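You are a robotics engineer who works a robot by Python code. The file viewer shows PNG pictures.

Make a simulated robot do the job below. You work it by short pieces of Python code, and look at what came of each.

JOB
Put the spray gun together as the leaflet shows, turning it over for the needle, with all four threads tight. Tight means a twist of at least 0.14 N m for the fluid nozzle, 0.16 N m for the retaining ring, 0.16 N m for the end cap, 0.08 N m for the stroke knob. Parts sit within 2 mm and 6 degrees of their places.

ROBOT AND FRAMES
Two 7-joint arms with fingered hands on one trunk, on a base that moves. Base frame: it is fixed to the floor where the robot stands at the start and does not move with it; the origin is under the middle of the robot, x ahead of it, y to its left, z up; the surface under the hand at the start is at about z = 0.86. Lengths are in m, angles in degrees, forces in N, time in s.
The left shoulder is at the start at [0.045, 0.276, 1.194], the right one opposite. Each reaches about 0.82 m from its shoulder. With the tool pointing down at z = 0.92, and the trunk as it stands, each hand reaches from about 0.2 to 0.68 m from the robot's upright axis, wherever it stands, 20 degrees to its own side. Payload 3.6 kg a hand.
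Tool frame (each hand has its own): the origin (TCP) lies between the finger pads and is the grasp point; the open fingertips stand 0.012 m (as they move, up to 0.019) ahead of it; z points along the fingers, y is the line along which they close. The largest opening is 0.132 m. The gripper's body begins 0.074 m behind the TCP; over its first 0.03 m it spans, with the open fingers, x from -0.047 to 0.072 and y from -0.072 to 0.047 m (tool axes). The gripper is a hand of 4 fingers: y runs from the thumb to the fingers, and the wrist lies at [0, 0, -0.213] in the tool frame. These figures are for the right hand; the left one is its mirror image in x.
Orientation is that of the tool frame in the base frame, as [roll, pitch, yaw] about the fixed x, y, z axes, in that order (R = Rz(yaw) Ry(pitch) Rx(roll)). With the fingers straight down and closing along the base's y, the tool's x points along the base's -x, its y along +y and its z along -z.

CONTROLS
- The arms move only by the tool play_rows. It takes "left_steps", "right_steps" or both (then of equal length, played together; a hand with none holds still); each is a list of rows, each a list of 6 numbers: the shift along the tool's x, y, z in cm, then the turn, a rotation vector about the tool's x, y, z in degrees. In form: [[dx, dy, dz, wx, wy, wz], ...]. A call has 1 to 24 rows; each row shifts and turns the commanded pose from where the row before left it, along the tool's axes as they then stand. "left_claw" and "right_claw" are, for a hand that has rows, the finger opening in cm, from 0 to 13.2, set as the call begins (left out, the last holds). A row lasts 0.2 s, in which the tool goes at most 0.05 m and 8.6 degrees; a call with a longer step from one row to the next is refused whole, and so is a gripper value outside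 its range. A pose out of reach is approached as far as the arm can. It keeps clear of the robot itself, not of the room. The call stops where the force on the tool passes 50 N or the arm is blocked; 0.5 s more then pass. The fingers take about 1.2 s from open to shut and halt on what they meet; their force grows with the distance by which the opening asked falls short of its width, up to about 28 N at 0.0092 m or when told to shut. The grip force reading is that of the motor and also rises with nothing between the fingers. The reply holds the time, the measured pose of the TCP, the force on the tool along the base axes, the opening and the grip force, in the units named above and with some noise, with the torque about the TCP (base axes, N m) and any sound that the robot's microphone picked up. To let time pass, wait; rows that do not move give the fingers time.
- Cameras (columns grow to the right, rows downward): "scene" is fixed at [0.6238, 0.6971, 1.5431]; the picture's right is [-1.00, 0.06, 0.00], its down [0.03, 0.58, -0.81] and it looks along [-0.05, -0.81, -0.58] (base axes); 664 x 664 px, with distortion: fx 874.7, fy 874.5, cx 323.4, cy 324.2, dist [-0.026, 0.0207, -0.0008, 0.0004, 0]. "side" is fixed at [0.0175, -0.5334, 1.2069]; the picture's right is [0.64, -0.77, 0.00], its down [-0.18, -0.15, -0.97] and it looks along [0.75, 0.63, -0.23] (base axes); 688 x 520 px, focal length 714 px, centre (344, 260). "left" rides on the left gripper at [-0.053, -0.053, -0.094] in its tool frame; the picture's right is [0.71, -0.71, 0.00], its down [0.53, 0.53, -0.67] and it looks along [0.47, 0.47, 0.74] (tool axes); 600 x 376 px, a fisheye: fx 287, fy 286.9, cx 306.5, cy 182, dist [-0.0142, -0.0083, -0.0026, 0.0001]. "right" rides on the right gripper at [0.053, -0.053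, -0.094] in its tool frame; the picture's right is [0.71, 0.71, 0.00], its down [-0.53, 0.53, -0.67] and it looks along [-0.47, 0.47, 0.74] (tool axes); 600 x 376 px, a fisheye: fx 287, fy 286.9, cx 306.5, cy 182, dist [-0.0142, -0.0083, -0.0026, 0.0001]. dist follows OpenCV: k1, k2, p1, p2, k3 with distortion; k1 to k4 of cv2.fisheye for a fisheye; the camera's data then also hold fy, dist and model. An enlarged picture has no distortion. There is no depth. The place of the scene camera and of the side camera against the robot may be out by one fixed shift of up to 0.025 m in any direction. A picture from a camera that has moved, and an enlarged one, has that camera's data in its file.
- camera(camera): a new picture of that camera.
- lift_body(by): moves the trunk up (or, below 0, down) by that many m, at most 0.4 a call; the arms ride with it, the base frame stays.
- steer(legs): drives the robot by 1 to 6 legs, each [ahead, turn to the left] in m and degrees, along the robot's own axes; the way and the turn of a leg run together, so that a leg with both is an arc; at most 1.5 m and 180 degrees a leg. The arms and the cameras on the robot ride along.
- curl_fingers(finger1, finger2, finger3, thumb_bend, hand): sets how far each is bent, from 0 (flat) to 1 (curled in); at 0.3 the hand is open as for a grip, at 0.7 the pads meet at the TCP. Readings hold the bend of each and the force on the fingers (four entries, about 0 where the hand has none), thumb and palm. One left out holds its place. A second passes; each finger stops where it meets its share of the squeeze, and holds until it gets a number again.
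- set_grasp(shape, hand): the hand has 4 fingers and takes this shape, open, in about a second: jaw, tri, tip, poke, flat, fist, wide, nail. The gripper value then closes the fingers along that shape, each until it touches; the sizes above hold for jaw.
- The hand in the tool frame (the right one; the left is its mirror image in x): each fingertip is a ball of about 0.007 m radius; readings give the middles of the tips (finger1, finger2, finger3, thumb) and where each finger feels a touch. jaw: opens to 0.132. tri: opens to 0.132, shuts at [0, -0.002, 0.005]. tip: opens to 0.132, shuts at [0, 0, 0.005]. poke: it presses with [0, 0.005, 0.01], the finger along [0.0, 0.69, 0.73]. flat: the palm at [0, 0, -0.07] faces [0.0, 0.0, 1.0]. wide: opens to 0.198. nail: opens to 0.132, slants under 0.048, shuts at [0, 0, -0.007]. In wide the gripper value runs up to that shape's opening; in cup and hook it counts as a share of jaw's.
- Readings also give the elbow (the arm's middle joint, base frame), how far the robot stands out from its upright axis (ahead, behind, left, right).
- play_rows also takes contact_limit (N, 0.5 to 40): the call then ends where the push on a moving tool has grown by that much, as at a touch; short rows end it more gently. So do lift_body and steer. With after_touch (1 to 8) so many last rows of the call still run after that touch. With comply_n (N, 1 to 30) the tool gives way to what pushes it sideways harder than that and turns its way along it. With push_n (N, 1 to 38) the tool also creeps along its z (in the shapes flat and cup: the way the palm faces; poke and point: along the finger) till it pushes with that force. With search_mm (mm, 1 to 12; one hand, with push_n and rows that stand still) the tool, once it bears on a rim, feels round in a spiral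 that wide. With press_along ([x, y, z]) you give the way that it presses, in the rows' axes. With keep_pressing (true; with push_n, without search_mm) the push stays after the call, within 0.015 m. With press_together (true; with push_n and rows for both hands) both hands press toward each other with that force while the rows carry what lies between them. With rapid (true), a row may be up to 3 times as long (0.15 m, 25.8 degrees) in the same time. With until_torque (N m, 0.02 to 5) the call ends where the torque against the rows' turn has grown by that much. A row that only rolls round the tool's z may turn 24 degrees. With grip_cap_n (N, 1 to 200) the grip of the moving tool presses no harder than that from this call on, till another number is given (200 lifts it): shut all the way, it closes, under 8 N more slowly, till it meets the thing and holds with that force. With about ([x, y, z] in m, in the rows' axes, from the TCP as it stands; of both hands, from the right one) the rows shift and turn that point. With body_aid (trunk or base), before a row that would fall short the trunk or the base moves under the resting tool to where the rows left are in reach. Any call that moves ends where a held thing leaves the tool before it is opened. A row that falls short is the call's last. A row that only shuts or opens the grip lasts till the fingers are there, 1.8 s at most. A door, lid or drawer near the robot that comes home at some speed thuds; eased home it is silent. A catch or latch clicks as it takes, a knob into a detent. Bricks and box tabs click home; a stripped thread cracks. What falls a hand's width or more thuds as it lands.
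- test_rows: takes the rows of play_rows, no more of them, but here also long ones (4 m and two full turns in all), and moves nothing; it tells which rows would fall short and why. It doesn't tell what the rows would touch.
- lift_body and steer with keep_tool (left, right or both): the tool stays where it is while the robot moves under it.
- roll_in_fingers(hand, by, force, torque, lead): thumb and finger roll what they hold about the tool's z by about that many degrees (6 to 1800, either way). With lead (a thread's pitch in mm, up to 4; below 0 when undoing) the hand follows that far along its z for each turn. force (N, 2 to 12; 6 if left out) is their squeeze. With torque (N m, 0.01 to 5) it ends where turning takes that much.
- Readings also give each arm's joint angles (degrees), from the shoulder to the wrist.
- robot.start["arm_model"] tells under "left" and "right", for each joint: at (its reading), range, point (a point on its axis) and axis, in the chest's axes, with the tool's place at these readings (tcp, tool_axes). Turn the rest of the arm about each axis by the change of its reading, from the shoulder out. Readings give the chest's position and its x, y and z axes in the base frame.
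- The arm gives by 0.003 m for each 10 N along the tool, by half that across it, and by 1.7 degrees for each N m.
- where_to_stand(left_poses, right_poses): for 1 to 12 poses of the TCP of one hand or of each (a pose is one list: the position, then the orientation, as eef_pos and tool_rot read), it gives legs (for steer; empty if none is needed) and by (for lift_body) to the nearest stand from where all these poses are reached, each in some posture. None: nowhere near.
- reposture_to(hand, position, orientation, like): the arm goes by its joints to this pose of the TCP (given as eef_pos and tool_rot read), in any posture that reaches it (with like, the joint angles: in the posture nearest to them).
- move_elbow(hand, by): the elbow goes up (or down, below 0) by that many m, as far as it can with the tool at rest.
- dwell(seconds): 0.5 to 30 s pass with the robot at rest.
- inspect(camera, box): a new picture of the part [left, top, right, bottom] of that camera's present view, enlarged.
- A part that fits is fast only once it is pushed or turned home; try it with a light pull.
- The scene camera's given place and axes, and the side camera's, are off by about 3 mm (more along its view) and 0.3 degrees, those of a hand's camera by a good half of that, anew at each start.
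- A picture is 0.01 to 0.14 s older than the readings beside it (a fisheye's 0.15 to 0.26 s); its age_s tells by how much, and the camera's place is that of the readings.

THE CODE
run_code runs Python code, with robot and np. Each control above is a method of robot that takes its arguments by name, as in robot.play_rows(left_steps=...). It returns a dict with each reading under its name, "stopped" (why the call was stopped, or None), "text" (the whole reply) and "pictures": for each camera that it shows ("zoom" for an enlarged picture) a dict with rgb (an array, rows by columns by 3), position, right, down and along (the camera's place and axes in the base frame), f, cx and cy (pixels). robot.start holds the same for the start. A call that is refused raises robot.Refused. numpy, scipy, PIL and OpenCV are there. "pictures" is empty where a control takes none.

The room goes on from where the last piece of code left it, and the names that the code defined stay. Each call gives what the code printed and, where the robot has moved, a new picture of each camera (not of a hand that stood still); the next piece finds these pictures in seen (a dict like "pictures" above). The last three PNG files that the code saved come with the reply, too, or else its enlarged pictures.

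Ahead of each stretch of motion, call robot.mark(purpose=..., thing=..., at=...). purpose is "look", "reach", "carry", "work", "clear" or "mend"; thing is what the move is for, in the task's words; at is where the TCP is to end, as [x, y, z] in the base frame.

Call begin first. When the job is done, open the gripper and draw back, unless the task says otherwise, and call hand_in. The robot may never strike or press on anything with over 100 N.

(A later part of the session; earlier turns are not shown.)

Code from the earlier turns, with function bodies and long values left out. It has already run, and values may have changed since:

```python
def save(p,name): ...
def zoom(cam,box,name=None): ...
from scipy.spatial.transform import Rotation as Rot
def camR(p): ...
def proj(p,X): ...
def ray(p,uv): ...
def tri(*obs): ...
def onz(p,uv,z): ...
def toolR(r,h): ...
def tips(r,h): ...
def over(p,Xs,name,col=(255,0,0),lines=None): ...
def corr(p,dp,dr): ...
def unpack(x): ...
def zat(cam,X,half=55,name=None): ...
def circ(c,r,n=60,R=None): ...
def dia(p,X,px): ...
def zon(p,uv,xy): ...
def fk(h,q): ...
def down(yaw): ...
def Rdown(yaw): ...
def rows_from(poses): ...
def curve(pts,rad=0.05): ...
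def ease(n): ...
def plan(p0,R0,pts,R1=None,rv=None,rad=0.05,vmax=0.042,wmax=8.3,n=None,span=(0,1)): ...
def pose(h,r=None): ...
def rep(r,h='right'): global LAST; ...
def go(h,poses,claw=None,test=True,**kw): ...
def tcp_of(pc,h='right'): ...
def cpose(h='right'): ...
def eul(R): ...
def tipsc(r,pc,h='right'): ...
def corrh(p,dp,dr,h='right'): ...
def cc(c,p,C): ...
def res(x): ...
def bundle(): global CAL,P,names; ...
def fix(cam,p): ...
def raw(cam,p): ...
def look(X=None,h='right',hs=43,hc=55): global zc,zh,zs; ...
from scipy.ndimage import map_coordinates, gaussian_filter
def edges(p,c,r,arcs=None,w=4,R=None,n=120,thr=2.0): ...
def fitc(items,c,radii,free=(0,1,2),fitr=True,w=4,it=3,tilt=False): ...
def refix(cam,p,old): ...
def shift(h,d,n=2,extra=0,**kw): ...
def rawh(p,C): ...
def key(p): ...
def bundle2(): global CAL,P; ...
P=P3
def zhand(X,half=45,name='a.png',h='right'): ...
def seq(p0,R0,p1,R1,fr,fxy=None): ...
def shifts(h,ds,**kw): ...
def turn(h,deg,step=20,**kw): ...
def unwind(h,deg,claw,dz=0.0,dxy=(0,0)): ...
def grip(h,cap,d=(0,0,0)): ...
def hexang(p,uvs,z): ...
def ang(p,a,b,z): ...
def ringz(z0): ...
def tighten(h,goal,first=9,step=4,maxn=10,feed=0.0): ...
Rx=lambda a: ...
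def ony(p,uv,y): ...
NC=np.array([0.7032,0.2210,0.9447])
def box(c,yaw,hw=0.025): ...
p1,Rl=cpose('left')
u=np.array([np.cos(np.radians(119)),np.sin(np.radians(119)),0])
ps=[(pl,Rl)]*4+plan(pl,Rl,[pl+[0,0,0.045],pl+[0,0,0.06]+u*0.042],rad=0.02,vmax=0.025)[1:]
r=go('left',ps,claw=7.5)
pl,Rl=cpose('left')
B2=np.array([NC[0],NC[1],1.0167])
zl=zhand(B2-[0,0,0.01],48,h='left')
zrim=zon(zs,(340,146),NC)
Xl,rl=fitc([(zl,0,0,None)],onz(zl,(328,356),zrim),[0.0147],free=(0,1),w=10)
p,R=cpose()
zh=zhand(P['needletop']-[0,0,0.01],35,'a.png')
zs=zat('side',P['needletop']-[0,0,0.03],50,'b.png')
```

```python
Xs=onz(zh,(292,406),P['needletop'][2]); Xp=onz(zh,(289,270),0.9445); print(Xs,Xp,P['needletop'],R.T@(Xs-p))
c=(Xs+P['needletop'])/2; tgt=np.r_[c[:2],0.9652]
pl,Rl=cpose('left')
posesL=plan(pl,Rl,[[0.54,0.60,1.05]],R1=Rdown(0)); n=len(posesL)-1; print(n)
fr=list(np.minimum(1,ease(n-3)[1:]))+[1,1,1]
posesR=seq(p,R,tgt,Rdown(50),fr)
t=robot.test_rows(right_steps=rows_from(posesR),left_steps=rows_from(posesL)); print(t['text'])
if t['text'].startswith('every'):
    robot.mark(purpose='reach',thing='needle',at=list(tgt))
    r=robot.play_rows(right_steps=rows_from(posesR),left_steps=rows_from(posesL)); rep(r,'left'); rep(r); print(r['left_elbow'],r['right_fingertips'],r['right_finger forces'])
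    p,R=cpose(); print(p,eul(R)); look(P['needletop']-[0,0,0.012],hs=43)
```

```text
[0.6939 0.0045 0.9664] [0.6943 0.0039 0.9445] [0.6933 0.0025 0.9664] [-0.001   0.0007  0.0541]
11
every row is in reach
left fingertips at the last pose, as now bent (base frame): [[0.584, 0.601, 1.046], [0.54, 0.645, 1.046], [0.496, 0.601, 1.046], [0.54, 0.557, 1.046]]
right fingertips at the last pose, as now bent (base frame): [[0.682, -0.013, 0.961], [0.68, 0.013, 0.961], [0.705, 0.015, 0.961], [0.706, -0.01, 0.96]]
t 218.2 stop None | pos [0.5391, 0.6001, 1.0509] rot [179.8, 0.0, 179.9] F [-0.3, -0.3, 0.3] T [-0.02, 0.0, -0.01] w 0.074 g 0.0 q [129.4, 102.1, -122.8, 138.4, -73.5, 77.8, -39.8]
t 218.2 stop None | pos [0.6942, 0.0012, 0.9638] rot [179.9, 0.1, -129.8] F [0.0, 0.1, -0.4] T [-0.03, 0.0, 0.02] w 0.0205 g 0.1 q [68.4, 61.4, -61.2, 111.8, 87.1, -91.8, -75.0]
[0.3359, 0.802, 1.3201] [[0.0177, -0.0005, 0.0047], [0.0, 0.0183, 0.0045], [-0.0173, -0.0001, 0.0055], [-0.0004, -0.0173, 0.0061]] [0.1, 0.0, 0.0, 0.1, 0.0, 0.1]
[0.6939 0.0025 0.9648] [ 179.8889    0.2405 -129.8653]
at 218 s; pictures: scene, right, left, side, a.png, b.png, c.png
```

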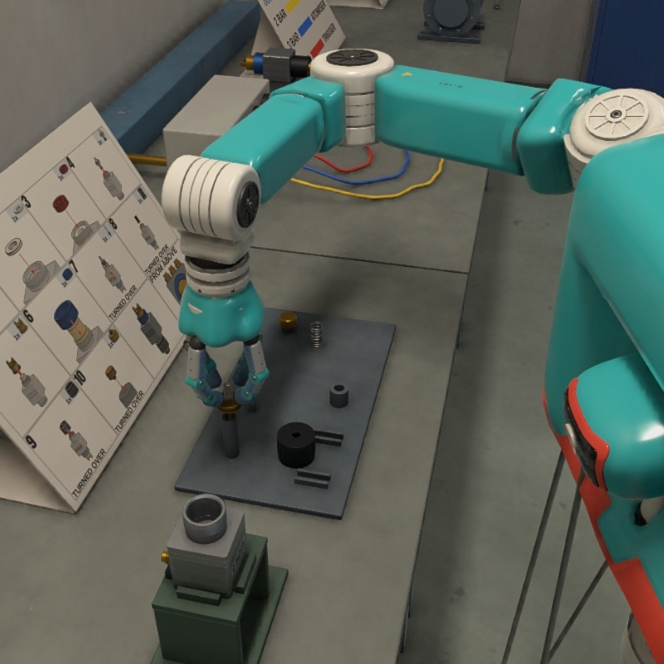

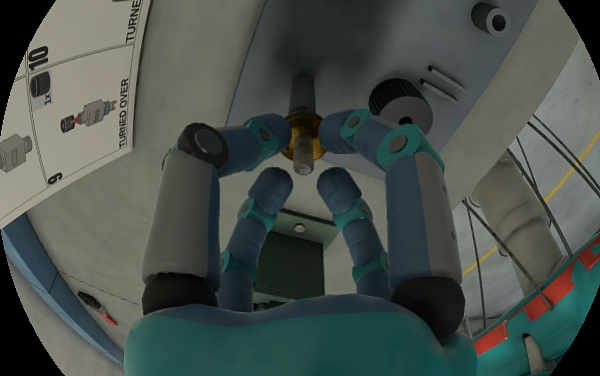

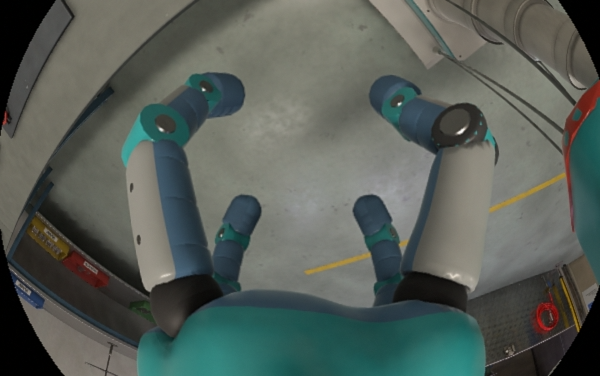

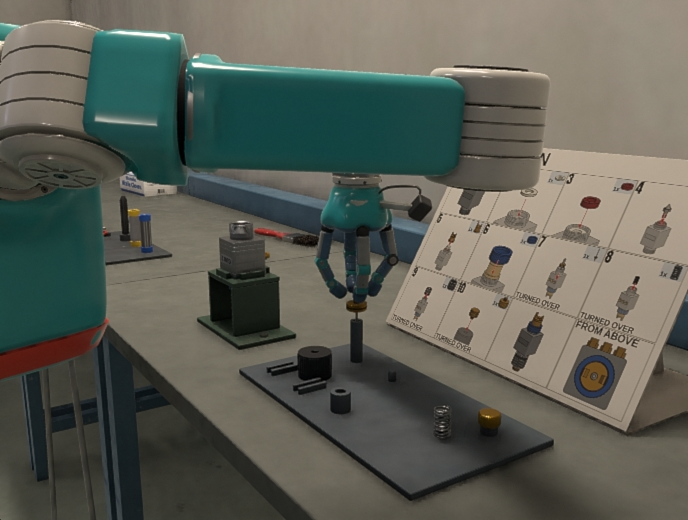

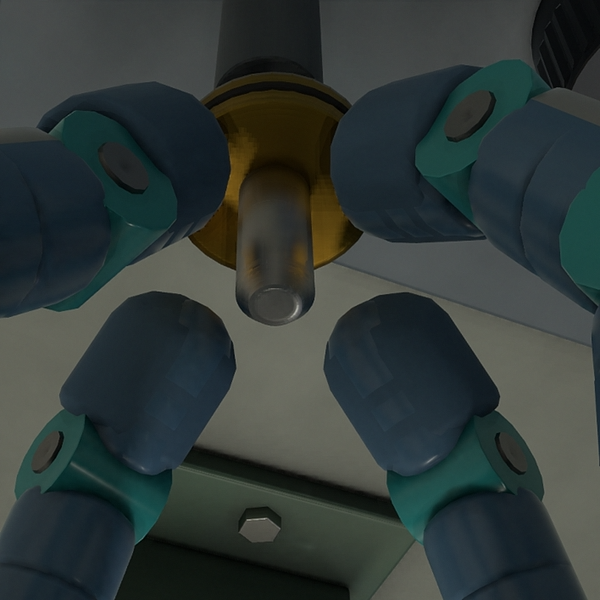

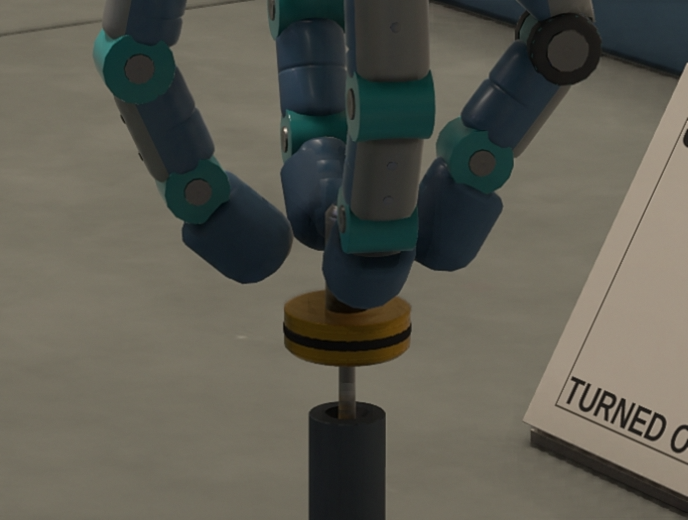

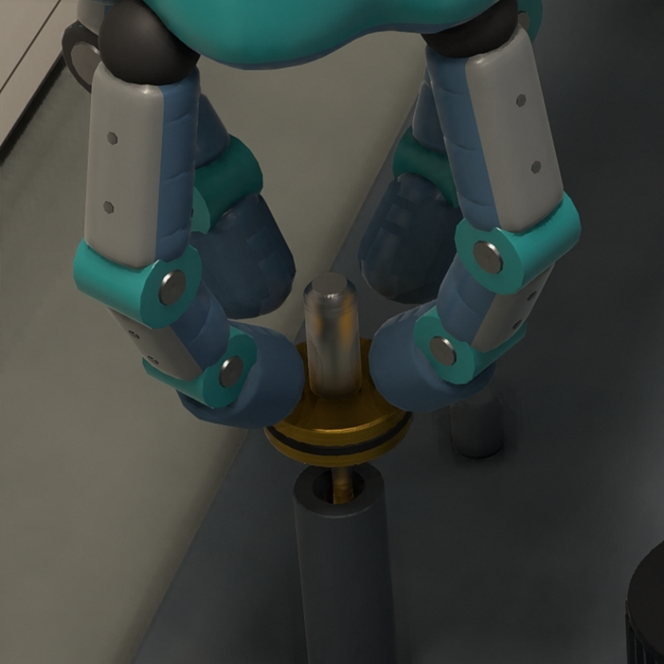

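```python
r=grip('right',7,(-0.0003,-0.0007,0.0))
r=rep(robot.play_rows(right_steps=[[0]*6]*2)); print(r['right_finger forces'],r['right_fingertips'],r.get('right_touch'))
look(P['needletop']-[0,0,0.012],hs=43)
```

```text
t 219.5 stop None | pos [0.6947, 0.0012, 0.9636] rot [179.9, 0.1, -129.8] F [-0.1, 0.7, -0.9] T [-0.01, 0.0, 0.01] w 0.0019 g 4.7 q [68.4, 61.3, -61.2, 111.6, 87.1, -91.8, -75.1]
   ff [5.4, 6.5, 4.8, 0.0, 6.3, 0.1] [[0.0083, -0.0002, 0.007], [-0.0005, 0.0108, 0.006], [-0.0095, -0.0002, 0.0048], [-0.0004, -0.0074, 0.0053]]
t 220.0 stop None | pos [0.6947, 0.0013, 0.9636] rot [179.9, 0.1, -129.8] F [-0.1, 0.5, -0.2] T [-0.01, 0.04, 0.0] w 0.0018 g 5.4 q [68.4, 61.3, -61.2, 111.6, 87.1, -91.8, -75.1]
[4.7, 5.8, 4.2, 0.0, 5.8, 0.1] [[0.0083, -0.0002, 0.007], [-0.0005, 0.0108, 0.006], [-0.0095, -0.0002, 0.0048], [-0.0004, -0.0074, 0.0053]] [[0.0035, 0.0003, 0.0057], [0.0001, 0.0067, 0.0061], [-0.0048, -0.0001, 0.0048], [-0.0003, -0.0018, 0.0057]]
at 220 s; pictures: scene, right, side, a.png, b.png, c.png
```

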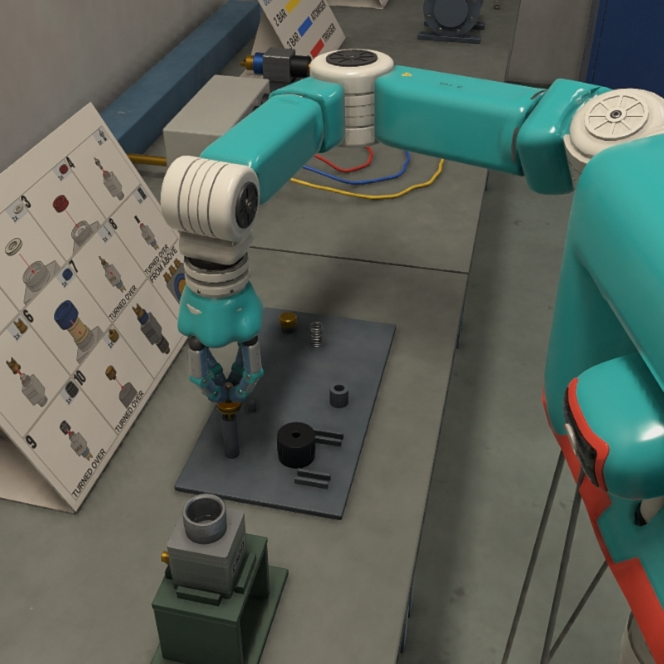

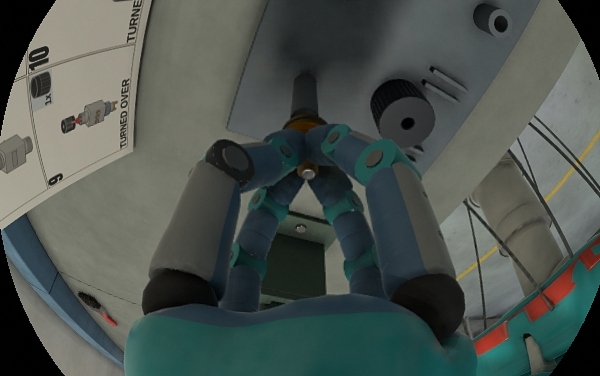

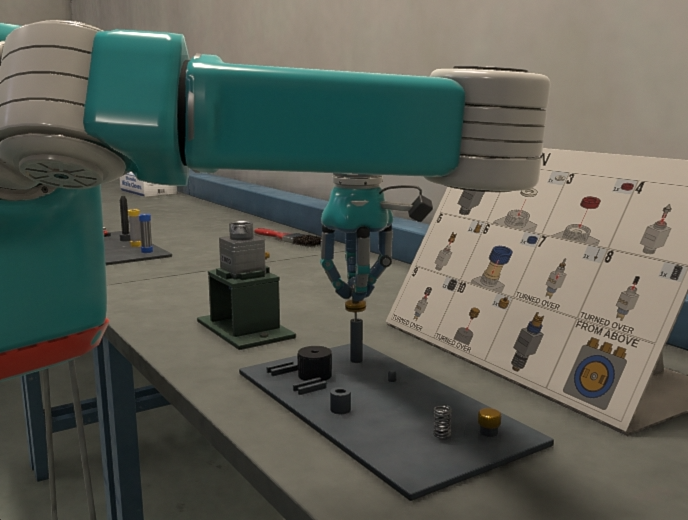

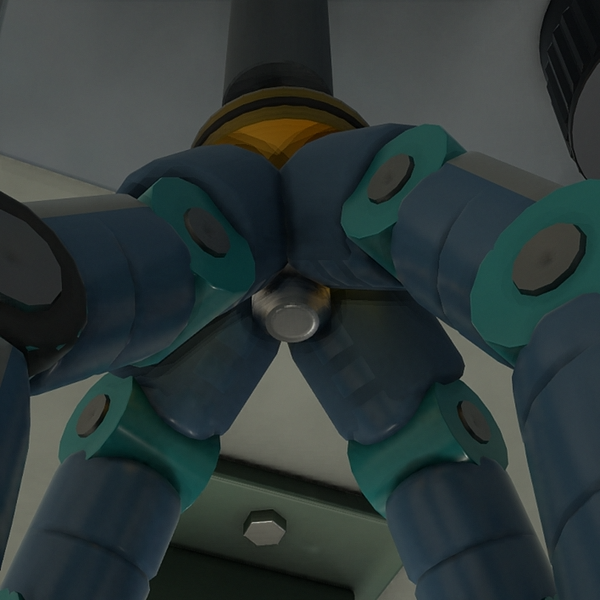

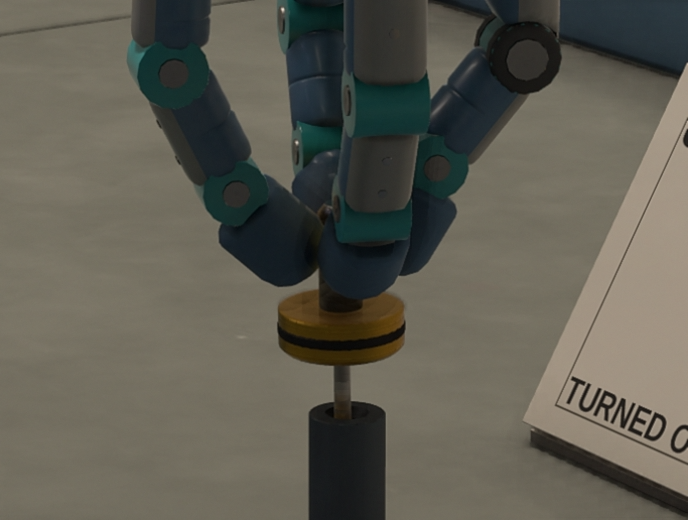

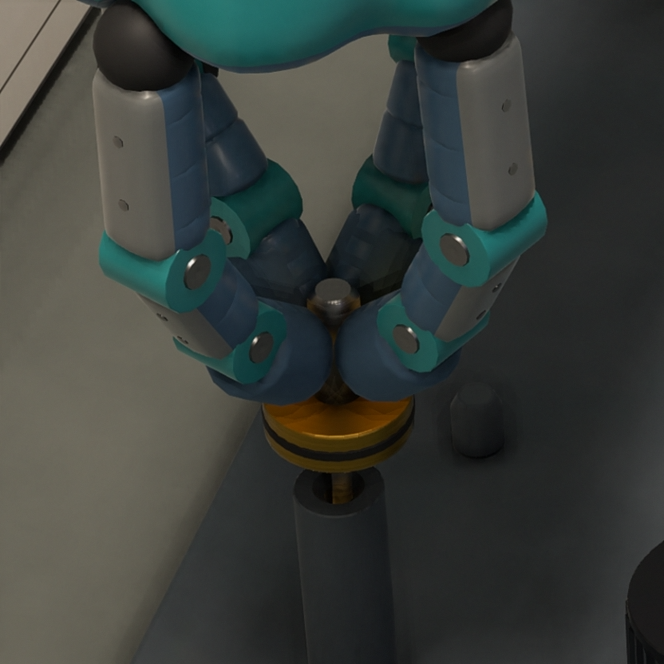

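```python
B2,rb=fitc([(zat('scene',B2,55,'c.png'),0,0,None),(zat('side',B2,43,'b.png'),0,0,None)],[NC[0],NC[1],1.0186],[0.0145],w=7); print((B2-NC)*1000)
p,R=cpose()
tgt=np.r_[B2[0]-0.001,B2[1]-0.001,1.0186+0.096+0.006]
robot.mark(purpose='carry',thing='needle',at=list(tgt))
ps=plan(p,R,[p+[0,0,0.135],[0.70,0.13,1.145],[tgt[0],tgt[1],1.145],tgt],R1=Rdown(70),rad=0.05,vmax=0.03,span=(0.3,0.9))
r=go('right',ps); print(r['right_finger forces'],r['right_fingertips'],r['right_elbow'])
p,R=cpose(); print(p,eul(R))
zh=fix('right',zoom('right',[235,30,385,200],'a.png')); zs=zat('side',B2+[0,0,0.045],48,'b.png'); zc=zat('scene',B2+[0,0,0.04],65,'c.png')
```

```text
fit [ 703.68  220.43 1017.38] dia [29.54] n [118, 74] med 0.24 
[ 0.4825 -0.57   72.6813]
t 223.5 stop None | pos [0.7043, 0.2184, 1.1196] rot [-179.9, -0.1, -110.1] F [0.3, -0.4, 0.3] T [-0.01, -0.01, 0.02] w 0.0029 g 7.0 q [102.3, 30.9, -67.9, 83.9, 103.4, -98.8, -82.3]
[6.4, 7.9, 6.3, 0.0, 6.6, 0.0] [[0.0078, 0.0002, 0.005], [-0.0004, 0.011, 0.0057], [-0.0095, -0.0002, 0.0048], [-0.0004, -0.0074, 0.0052]] [0.6137, -0.0509, 1.285]
[0.7038 0.2188 1.1194] [-179.7286    0.0191 -110.0473]
at 223 s; pictures: scene, right, side, a.png, b.png, c.png
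```

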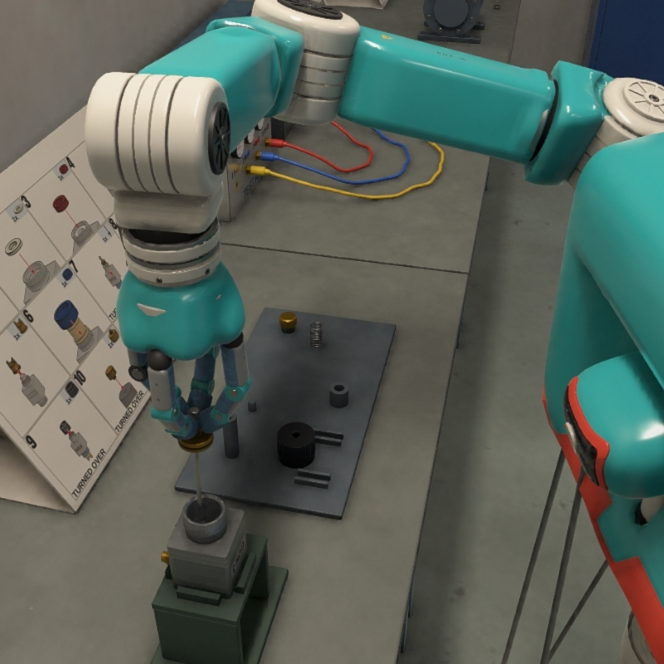

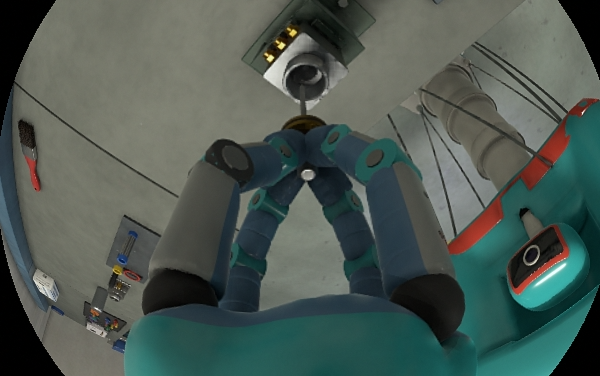

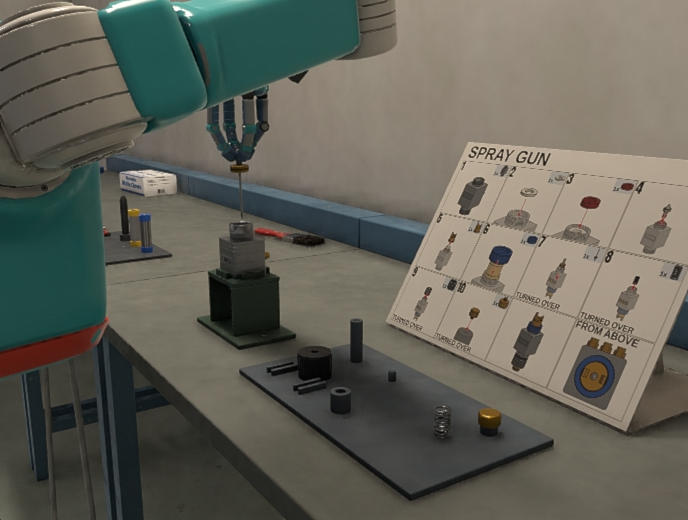

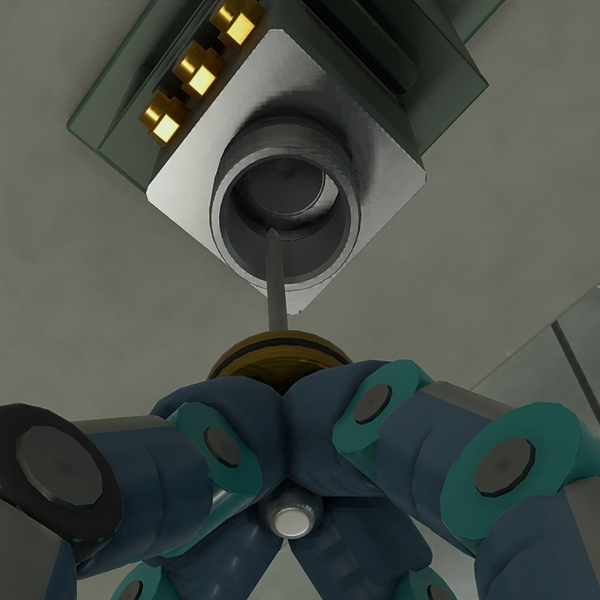

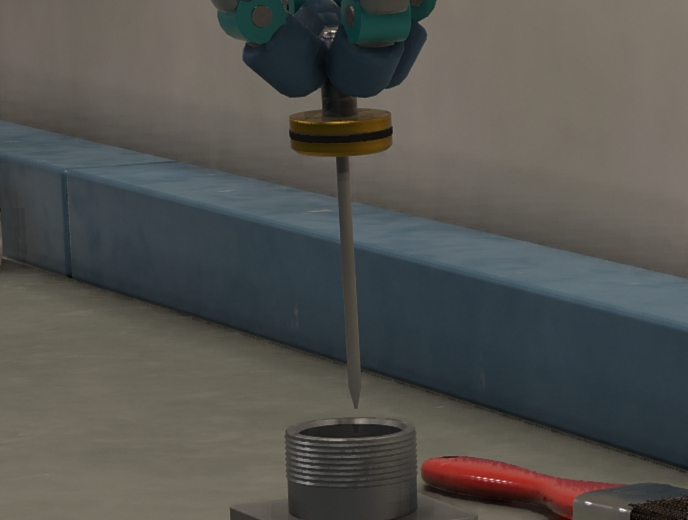

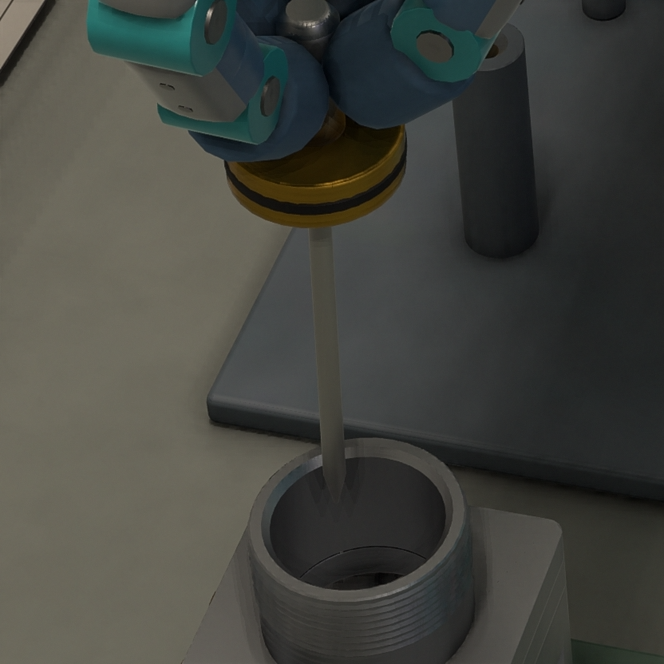

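```python
def rodcentres(p,a,b,n=14,hw=18):
    g=gaussian_filter(np.asarray(p['rgb'],float),(1,0.7,0)); out=[]
    for t in np.linspace(0,1,n):
        u,v=np.array(a)*(1-t)+np.array(b)*t; v=int(v); xs=np.arange(int(u)-hw,int(u)+hw+1)
        d=np.linalg.norm(np.gradient(g[v,xs],axis=0),axis=1)
        i=d[:hw-2].argmax(); j=hw+3+d[hw+3:].argmax(); out.append(((xs[i]+xs[j])/2,v,xs[j]-xs[i]))
    out=np.array(out); ok=np.abs(out[:,2]-np.median(out[:,2]))<=1.5
    k=np.polyfit(out[ok,1],out[ok,0],1); return [(np.polyval(k,v),v) for v in(a[1],b[1])],out
def plane(p,a,b):
    o,d1=ray(p,a); _,d2=ray(p,b); n=np.cross(d1,d2); return o,n/np.linalg.norm(n)
def line3(pa,la,pb,lb):
    (o1,n1),(o2,n2)=plane(pa,*la),plane(pb,*lb)
    return lambda z: np.r_[np.linalg.solve(np.array([n1[:2],n2[:2]]),[n1@o1-n1[2]*z,n2@o2-n2[2]*z]),z]
ls,o1=rodcentres(zs,(343,170),(354,380),hw=12); lc,o2=rodcentres(zc,(321,240),(332,430)); print(ls,lc,o1[:,2],o2[:,2])
Ln=line3(zs,ls,zc,lc)
Xtip,e=tri((zs,(356,409)),(zc,(336,505))); print('tip',(Xtip-B2)*1000,e,R.T@(Xtip-p))
for z in(Xtip[2],p[2]-0.028,p[2]-0.005): print((Ln(z)-B2)*1000)
ax=Ln(Xtip[2])-Ln(p[2]); ax/=np.linalg.norm(ax); print('axis',ax,np.degrees(np.arccos(-ax[2])))
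```

```text
[(np.float64(342.53224621388534), 170), (np.float64(354.0879458621742), 380)] [(np.float64(320.504527087698), 240), (np.float64(331.70775965279836), 430)] [13. 12. 12. 12. 12. 13. 13. 14. 14. 15. 14. 14. 14. 12.] [22. 22. 22. 22. 24. 22. 21. 21. 21. 22. 22. 22. 22. 24.]
tip [2.7926 2.3692 5.5417] [0.24, 0.24] [-0.0047 -0.0007  0.0965]
[2.6448 2.0151 5.5417]
[-0.1579  0.8898 73.9862]
[-1.0997  0.5116 96.9862]
axis [ 0.0409  0.0164 -0.999 ] 2.5265797746588947
at 223 s; pictures: none, as the robot has not moved
```

```python
rv=np.cross(ax,[0,0,-1]); Rc=Rot.from_rotvec(rv/np.linalg.norm(rv)*np.arcsin(np.linalg.norm(rv))).as_matrix()
G=Ln(p[2]-0.005); Gn=p+Rc@(G-p); d=np.r_[B2[:2]-Gn[:2],0]; R1=Rc@R; print(d*1000)
ps=[(p,R),(p+d*0.5+[0,0,-0.002],Rot.from_rotvec(Rot.from_matrix(Rc).as_rotvec()/2).as_matrix()@R)]+[(p+d+[0,0,-z],R1) for z in(0.006,0.012,0.02,0.028,0.036,0.044,0.052,0.06,0.066)]
robot.mark(purpose='carry',thing='needle',at=list(p+d+[0,0,-0.066]))
r=go('right',ps,contact_limit=2.5); print(r['right_finger forces'])
p1,R=cpose(); print(p1,eul(R),(p1-p)*1000)
zh=fix('right',zoom('right',[235,60,385,220],'a.png')); zs=zat('side',B2+[0,0,0.015],43,'b.png'); zc=zat('scene',B2+[0,0,0.015],55,'c.png')
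```

```text
[ 1.304  -0.4296  0.    ]
t 226.8 stop None | pos [0.7041, 0.2168, 1.0535] rot [178.3, -1.6, -110.1] F [0.1, 0.3, -1.0] T [0.03, 0.05, 0.05] w 0.0024 g 7.3 q [96.6, 29.2, -71.9, 85.1, 100.3, -94.3, -82.3]
[6.9, 7.8, 6.6, 0.1, 6.4, 0.0]
[0.705  0.2186 1.0535] [ 178.2171   -1.6383 -110.1706] [  1.1783  -0.2067 -65.8506]
at 227 s; pictures: scene, right, side, a.png, b.png, c.png
```

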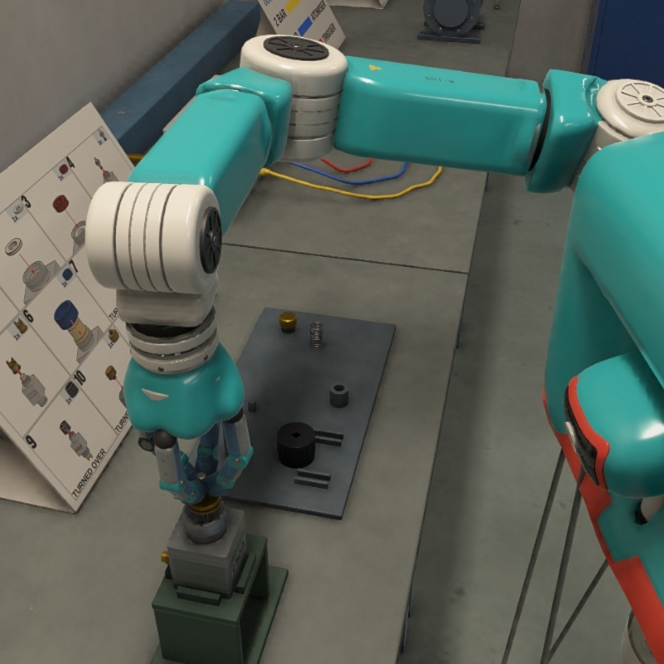

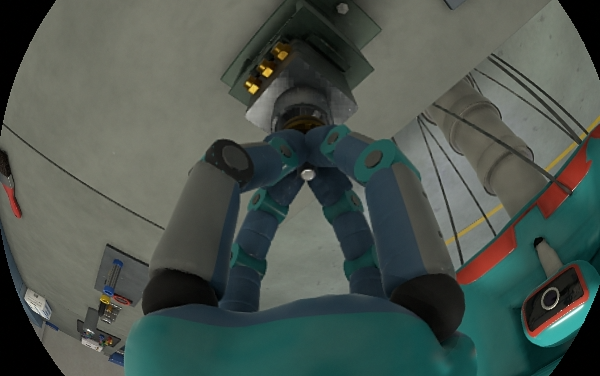

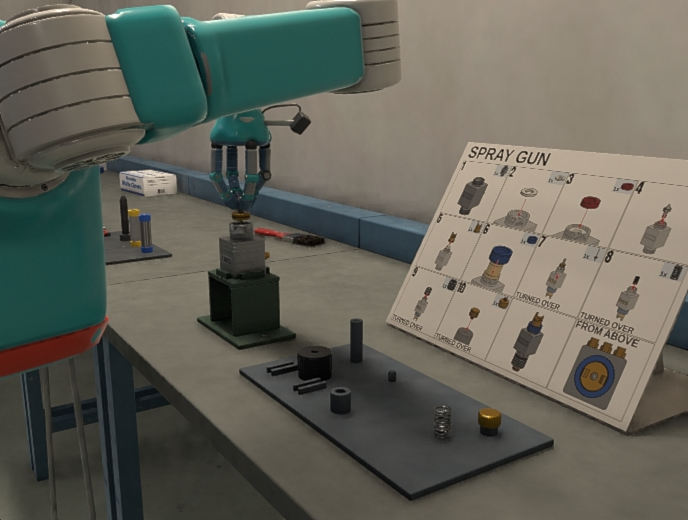

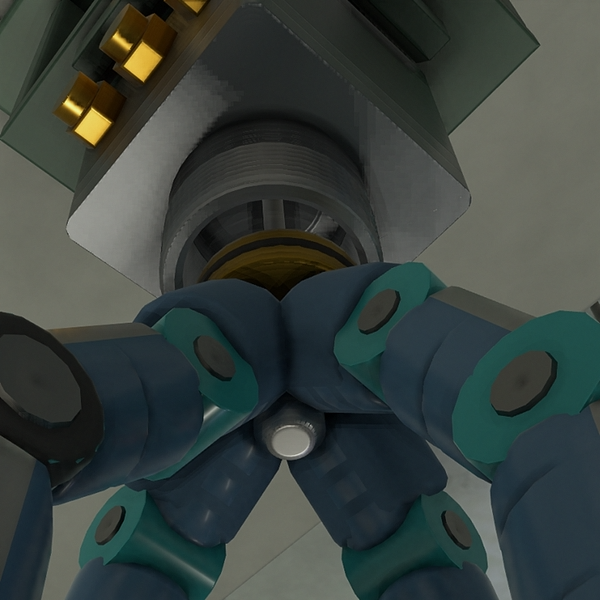

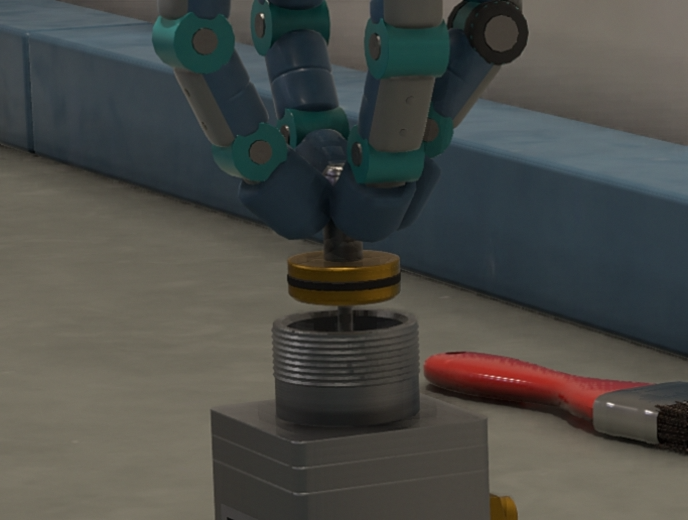

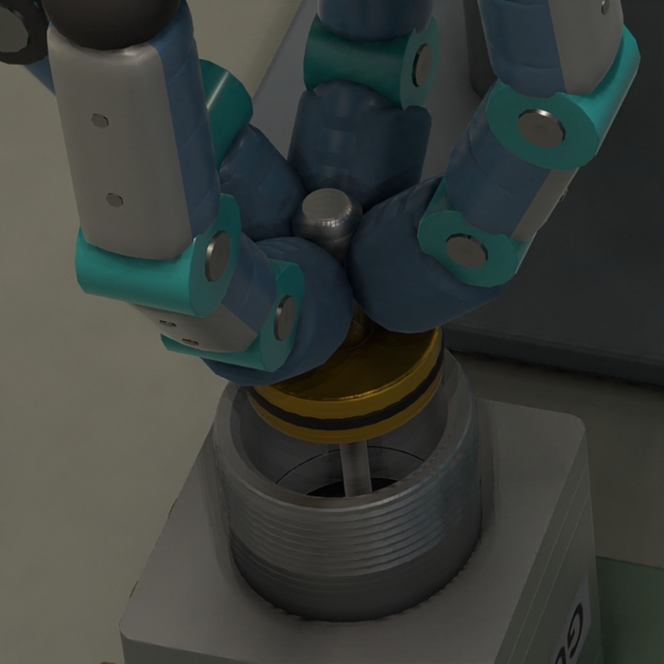

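```python
Xp,rp=fitc([(zs,0,0,[(10,170)]),(zc,0,0,[(40,150)]),(zs,1,0.004,[(170,190),(350,10)])],B2+[0,0,0.0075],[0.0125,0.013],w=5,fitr=False); print((Xp-B2)*1000)
d=np.clip((B2-Xp)[:2],-0.001,0.001)*0.8
robot.mark(purpose='carry',thing='needle',at=list(p1+[d[0],d[1],-0.024]))
r=shifts('right',[[d[0],d[1],-0.003]]+[[0,0,-0.0044]]*5,contact_limit=4); print(r['right_finger forces'],r.get('right_touch'))
p2,R=cpose(); print(p2,(p2-p1)*1000)
zh=fix('right',zoom('right',[235,90,385,240],'a.png')); zs=zat('side',B2+[0,0,0.005],43,'b.png'); zc=zat('scene',B2+[0,0,0.005],55,'c.png')
```

```text
fit [ 703.01  220.12 1024.63] dia [25. 26.] n [30, 31, 42] med 0.52 
[-0.6738 -0.3077  7.2457]
t 228.5 stop None | pos [0.704, 0.2186, 1.0289] rot [178.3, -1.6, -110.1] F [0.8, 0.5, 0.2] T [-0.01, -0.01, 0.0] w 0.0024 g 7.6 q [94.3, 28.7, -73.0, 86.0, 98.2, -92.4, -82.0]
[6.7, 8.0, 7.3, 0.0, 6.5, 0.1] [[0.0041, 0.0014, 0.0048], [-0.0014, 0.0059, 0.0044], [-0.0053, 0.0, 0.0053], [-0.0014, -0.0025, 0.0046]]
[0.7049 0.2185 1.0299] [ -0.0988  -0.0651 -23.6382]
at 228 s; pictures: scene, right, side, a.png, b.png, c.png
```

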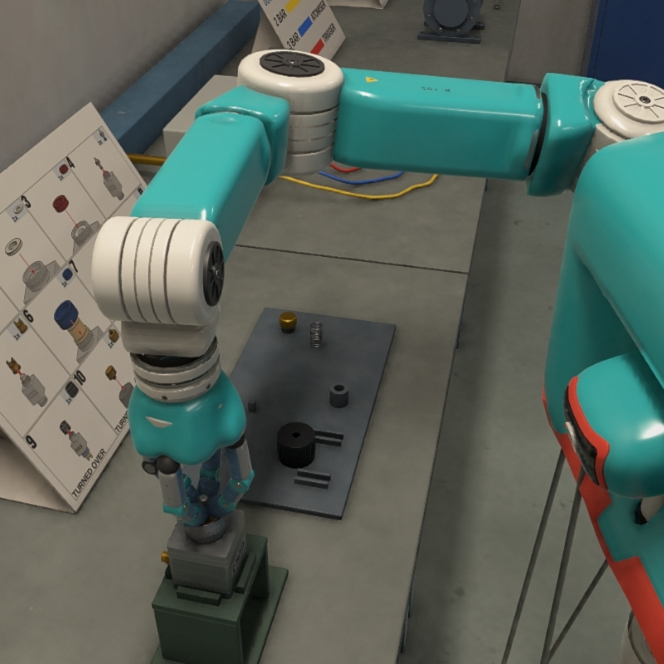

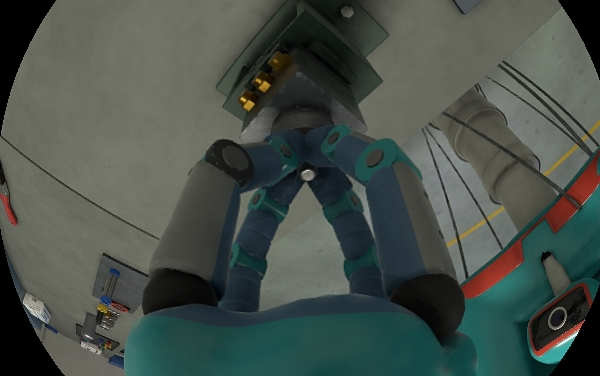

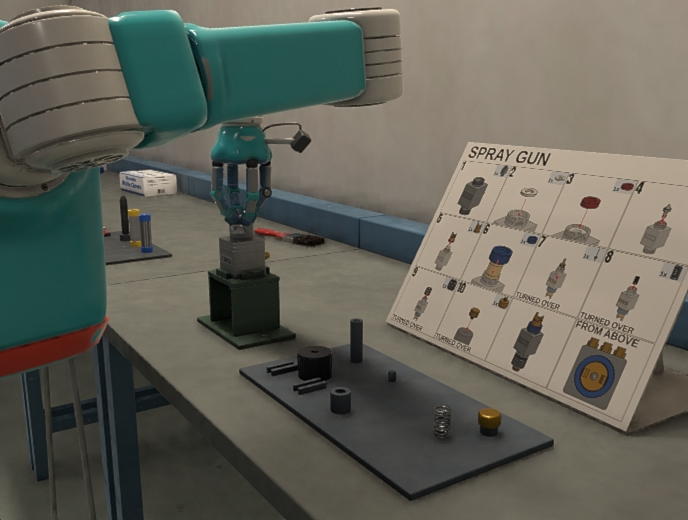

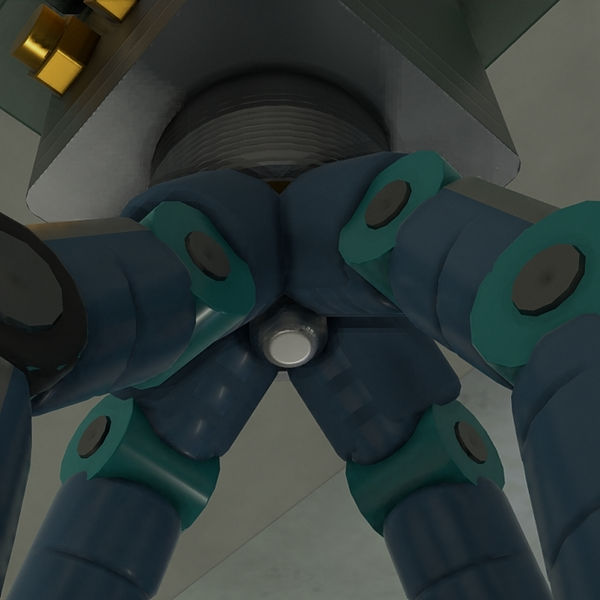

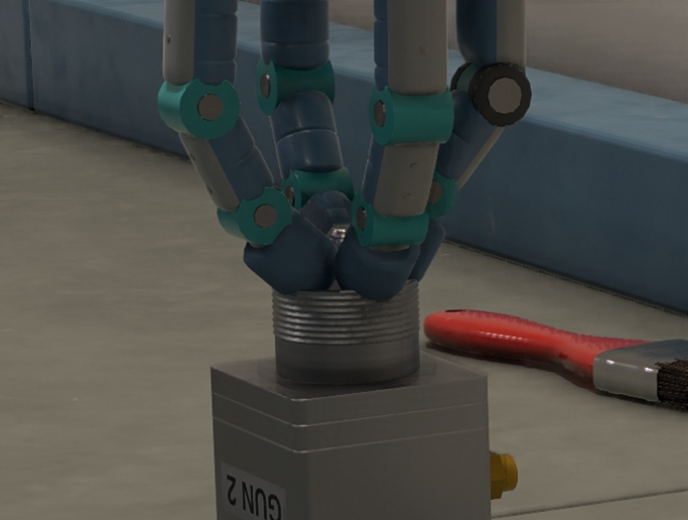

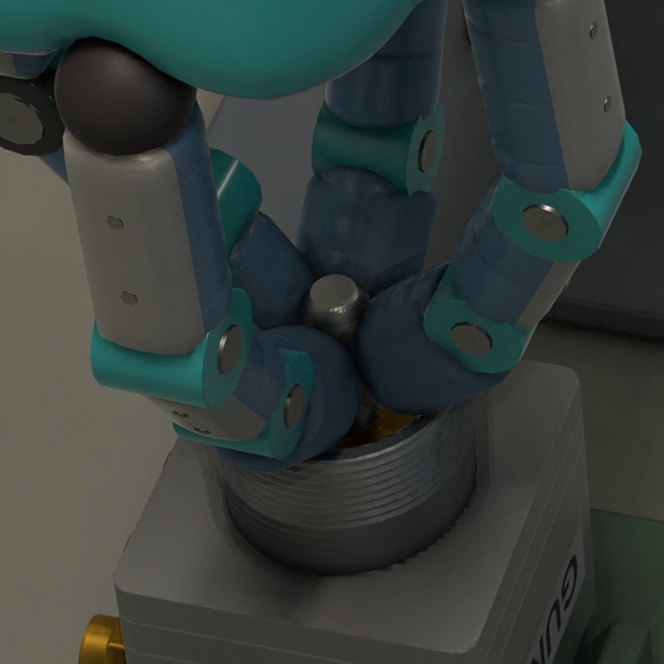

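```python
robot.mark(purpose='clear',thing='needle',at=list(p2+[0,0,0.014]))
r=shifts('right',[[0,0,0.001],[0,0,0.001],[0,0,0.003],[0,0,0.009]],right_claw=2.8); print(r['text'].split('clock')[0])
p3,R=cpose()
zh=fix('right',zoom('right',[235,80,385,220],'a.png')); zs=zat('side',B2+[0,0,0.005],43,'b.png'); zc=zat('scene',B2+[0,0,0.005],55,'c.png')
```

```text
t 229.7 stop None | pos [0.7033, 0.2179, 1.0429] rot [178.2, -1.5, -110.1] F [-0.1, 0.3, 0.4] T [0.02, 0.0, 0.0] w 0.0263 g 0.1 q [95.5, 28.9, -72.0, 85.6, 99.2, -93.8, -82.0]
at 230 s; pictures: scene, right, side, a.png, b.png, c.png
```

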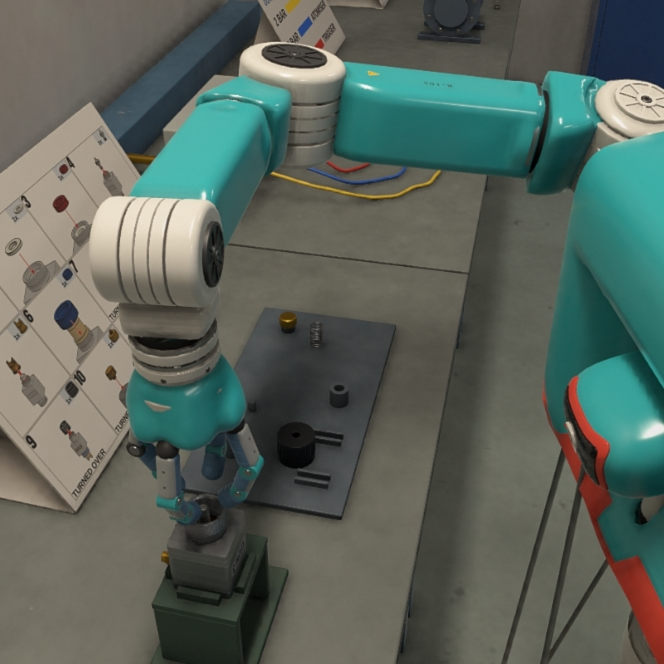

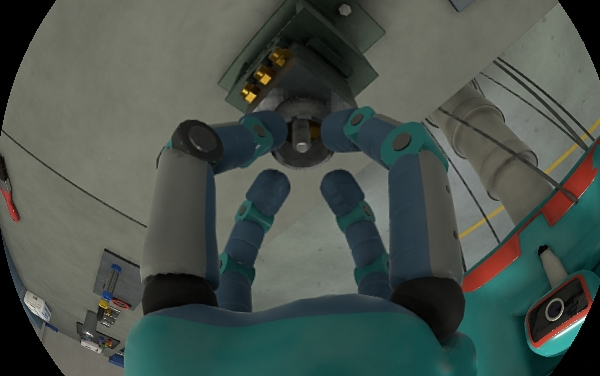

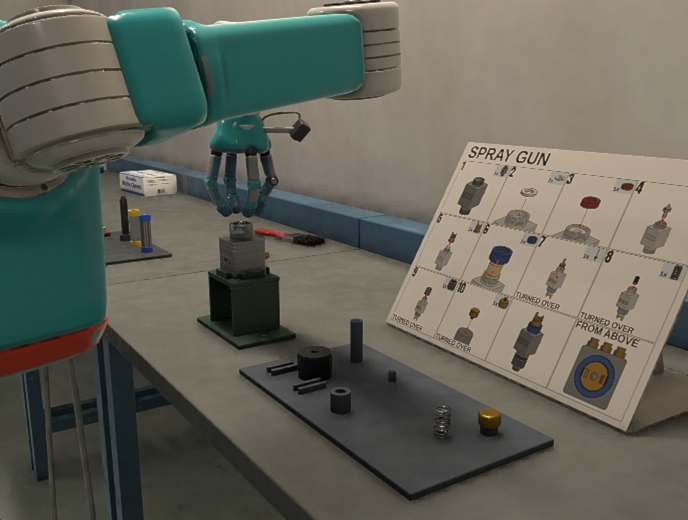

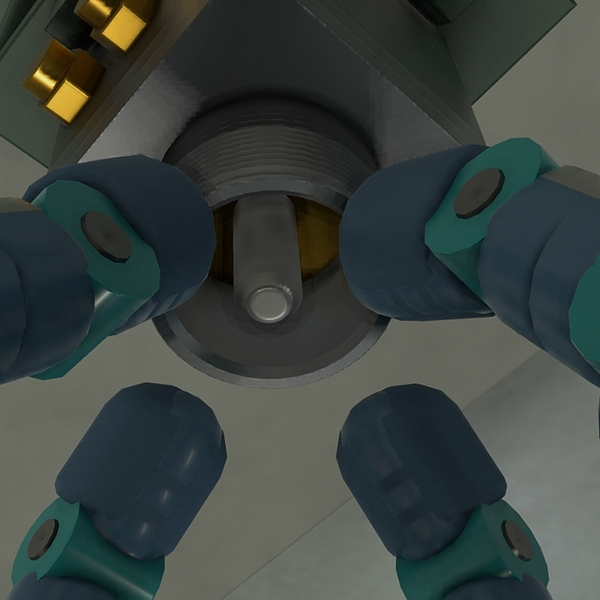

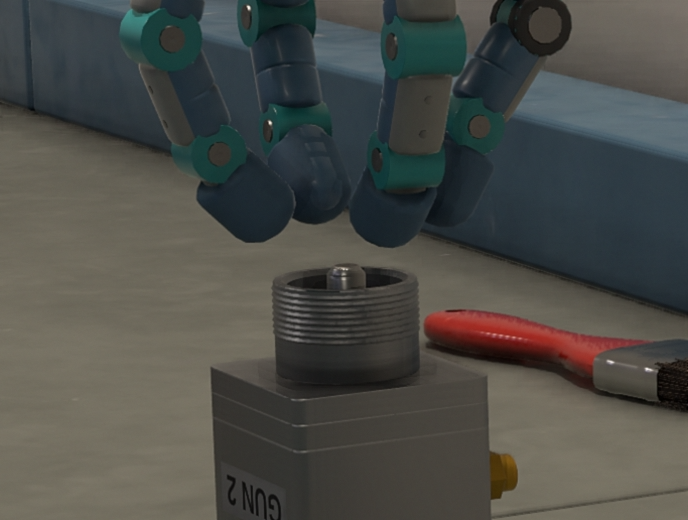

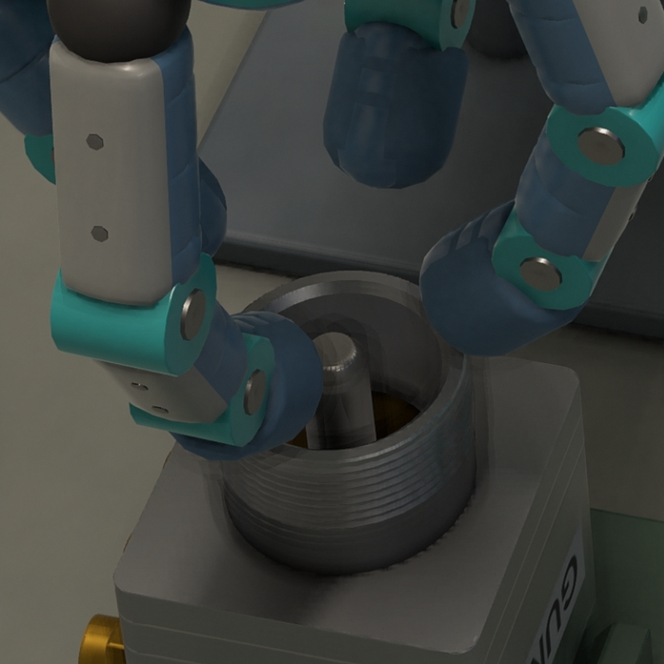

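```python
Xs,e=tri((zs,(346,267)),(zc,(334,351))); print('stem top',(Xs-B2)*1000,e); ST=Xs.copy()
tgt=np.r_[P['springtop'][:2],0.935]
robot.mark(purpose='reach',thing='spring',at=list(tgt))
r=go('right',plan(p3,R,[p3+[0,0,0.02],[0.62,-0.05,1.04],[tgt[0],tgt[1],0.985],tgt],R1=Rdown(75),rad=0.05))
p,R=cpose(); print(p,eul(R))
zh=zhand(P['springtop']-[0,0,0.008],40); zs=zat('side',P['springtop'],43,'b.png')
```

```text
stem top [0.1206 1.2257 3.7499] [0.13, 0.13]
t 233.6 stop None | pos [0.5924, -0.1903, 0.9357] rot [179.7, -0.1, -105.1] F [-0.6, 0.3, 0.1] T [-0.01, 0.0, 0.01] w 0.0265 g 0.1 q [56.0, 101.8, -69.6, 126.3, 92.4, -69.2, -124.6]
[ 0.5943 -0.1895  0.9357] [ 179.7071   -0.0552 -105.0704]
at 234 s; pictures: scene, right, side, a.png, b.png
```

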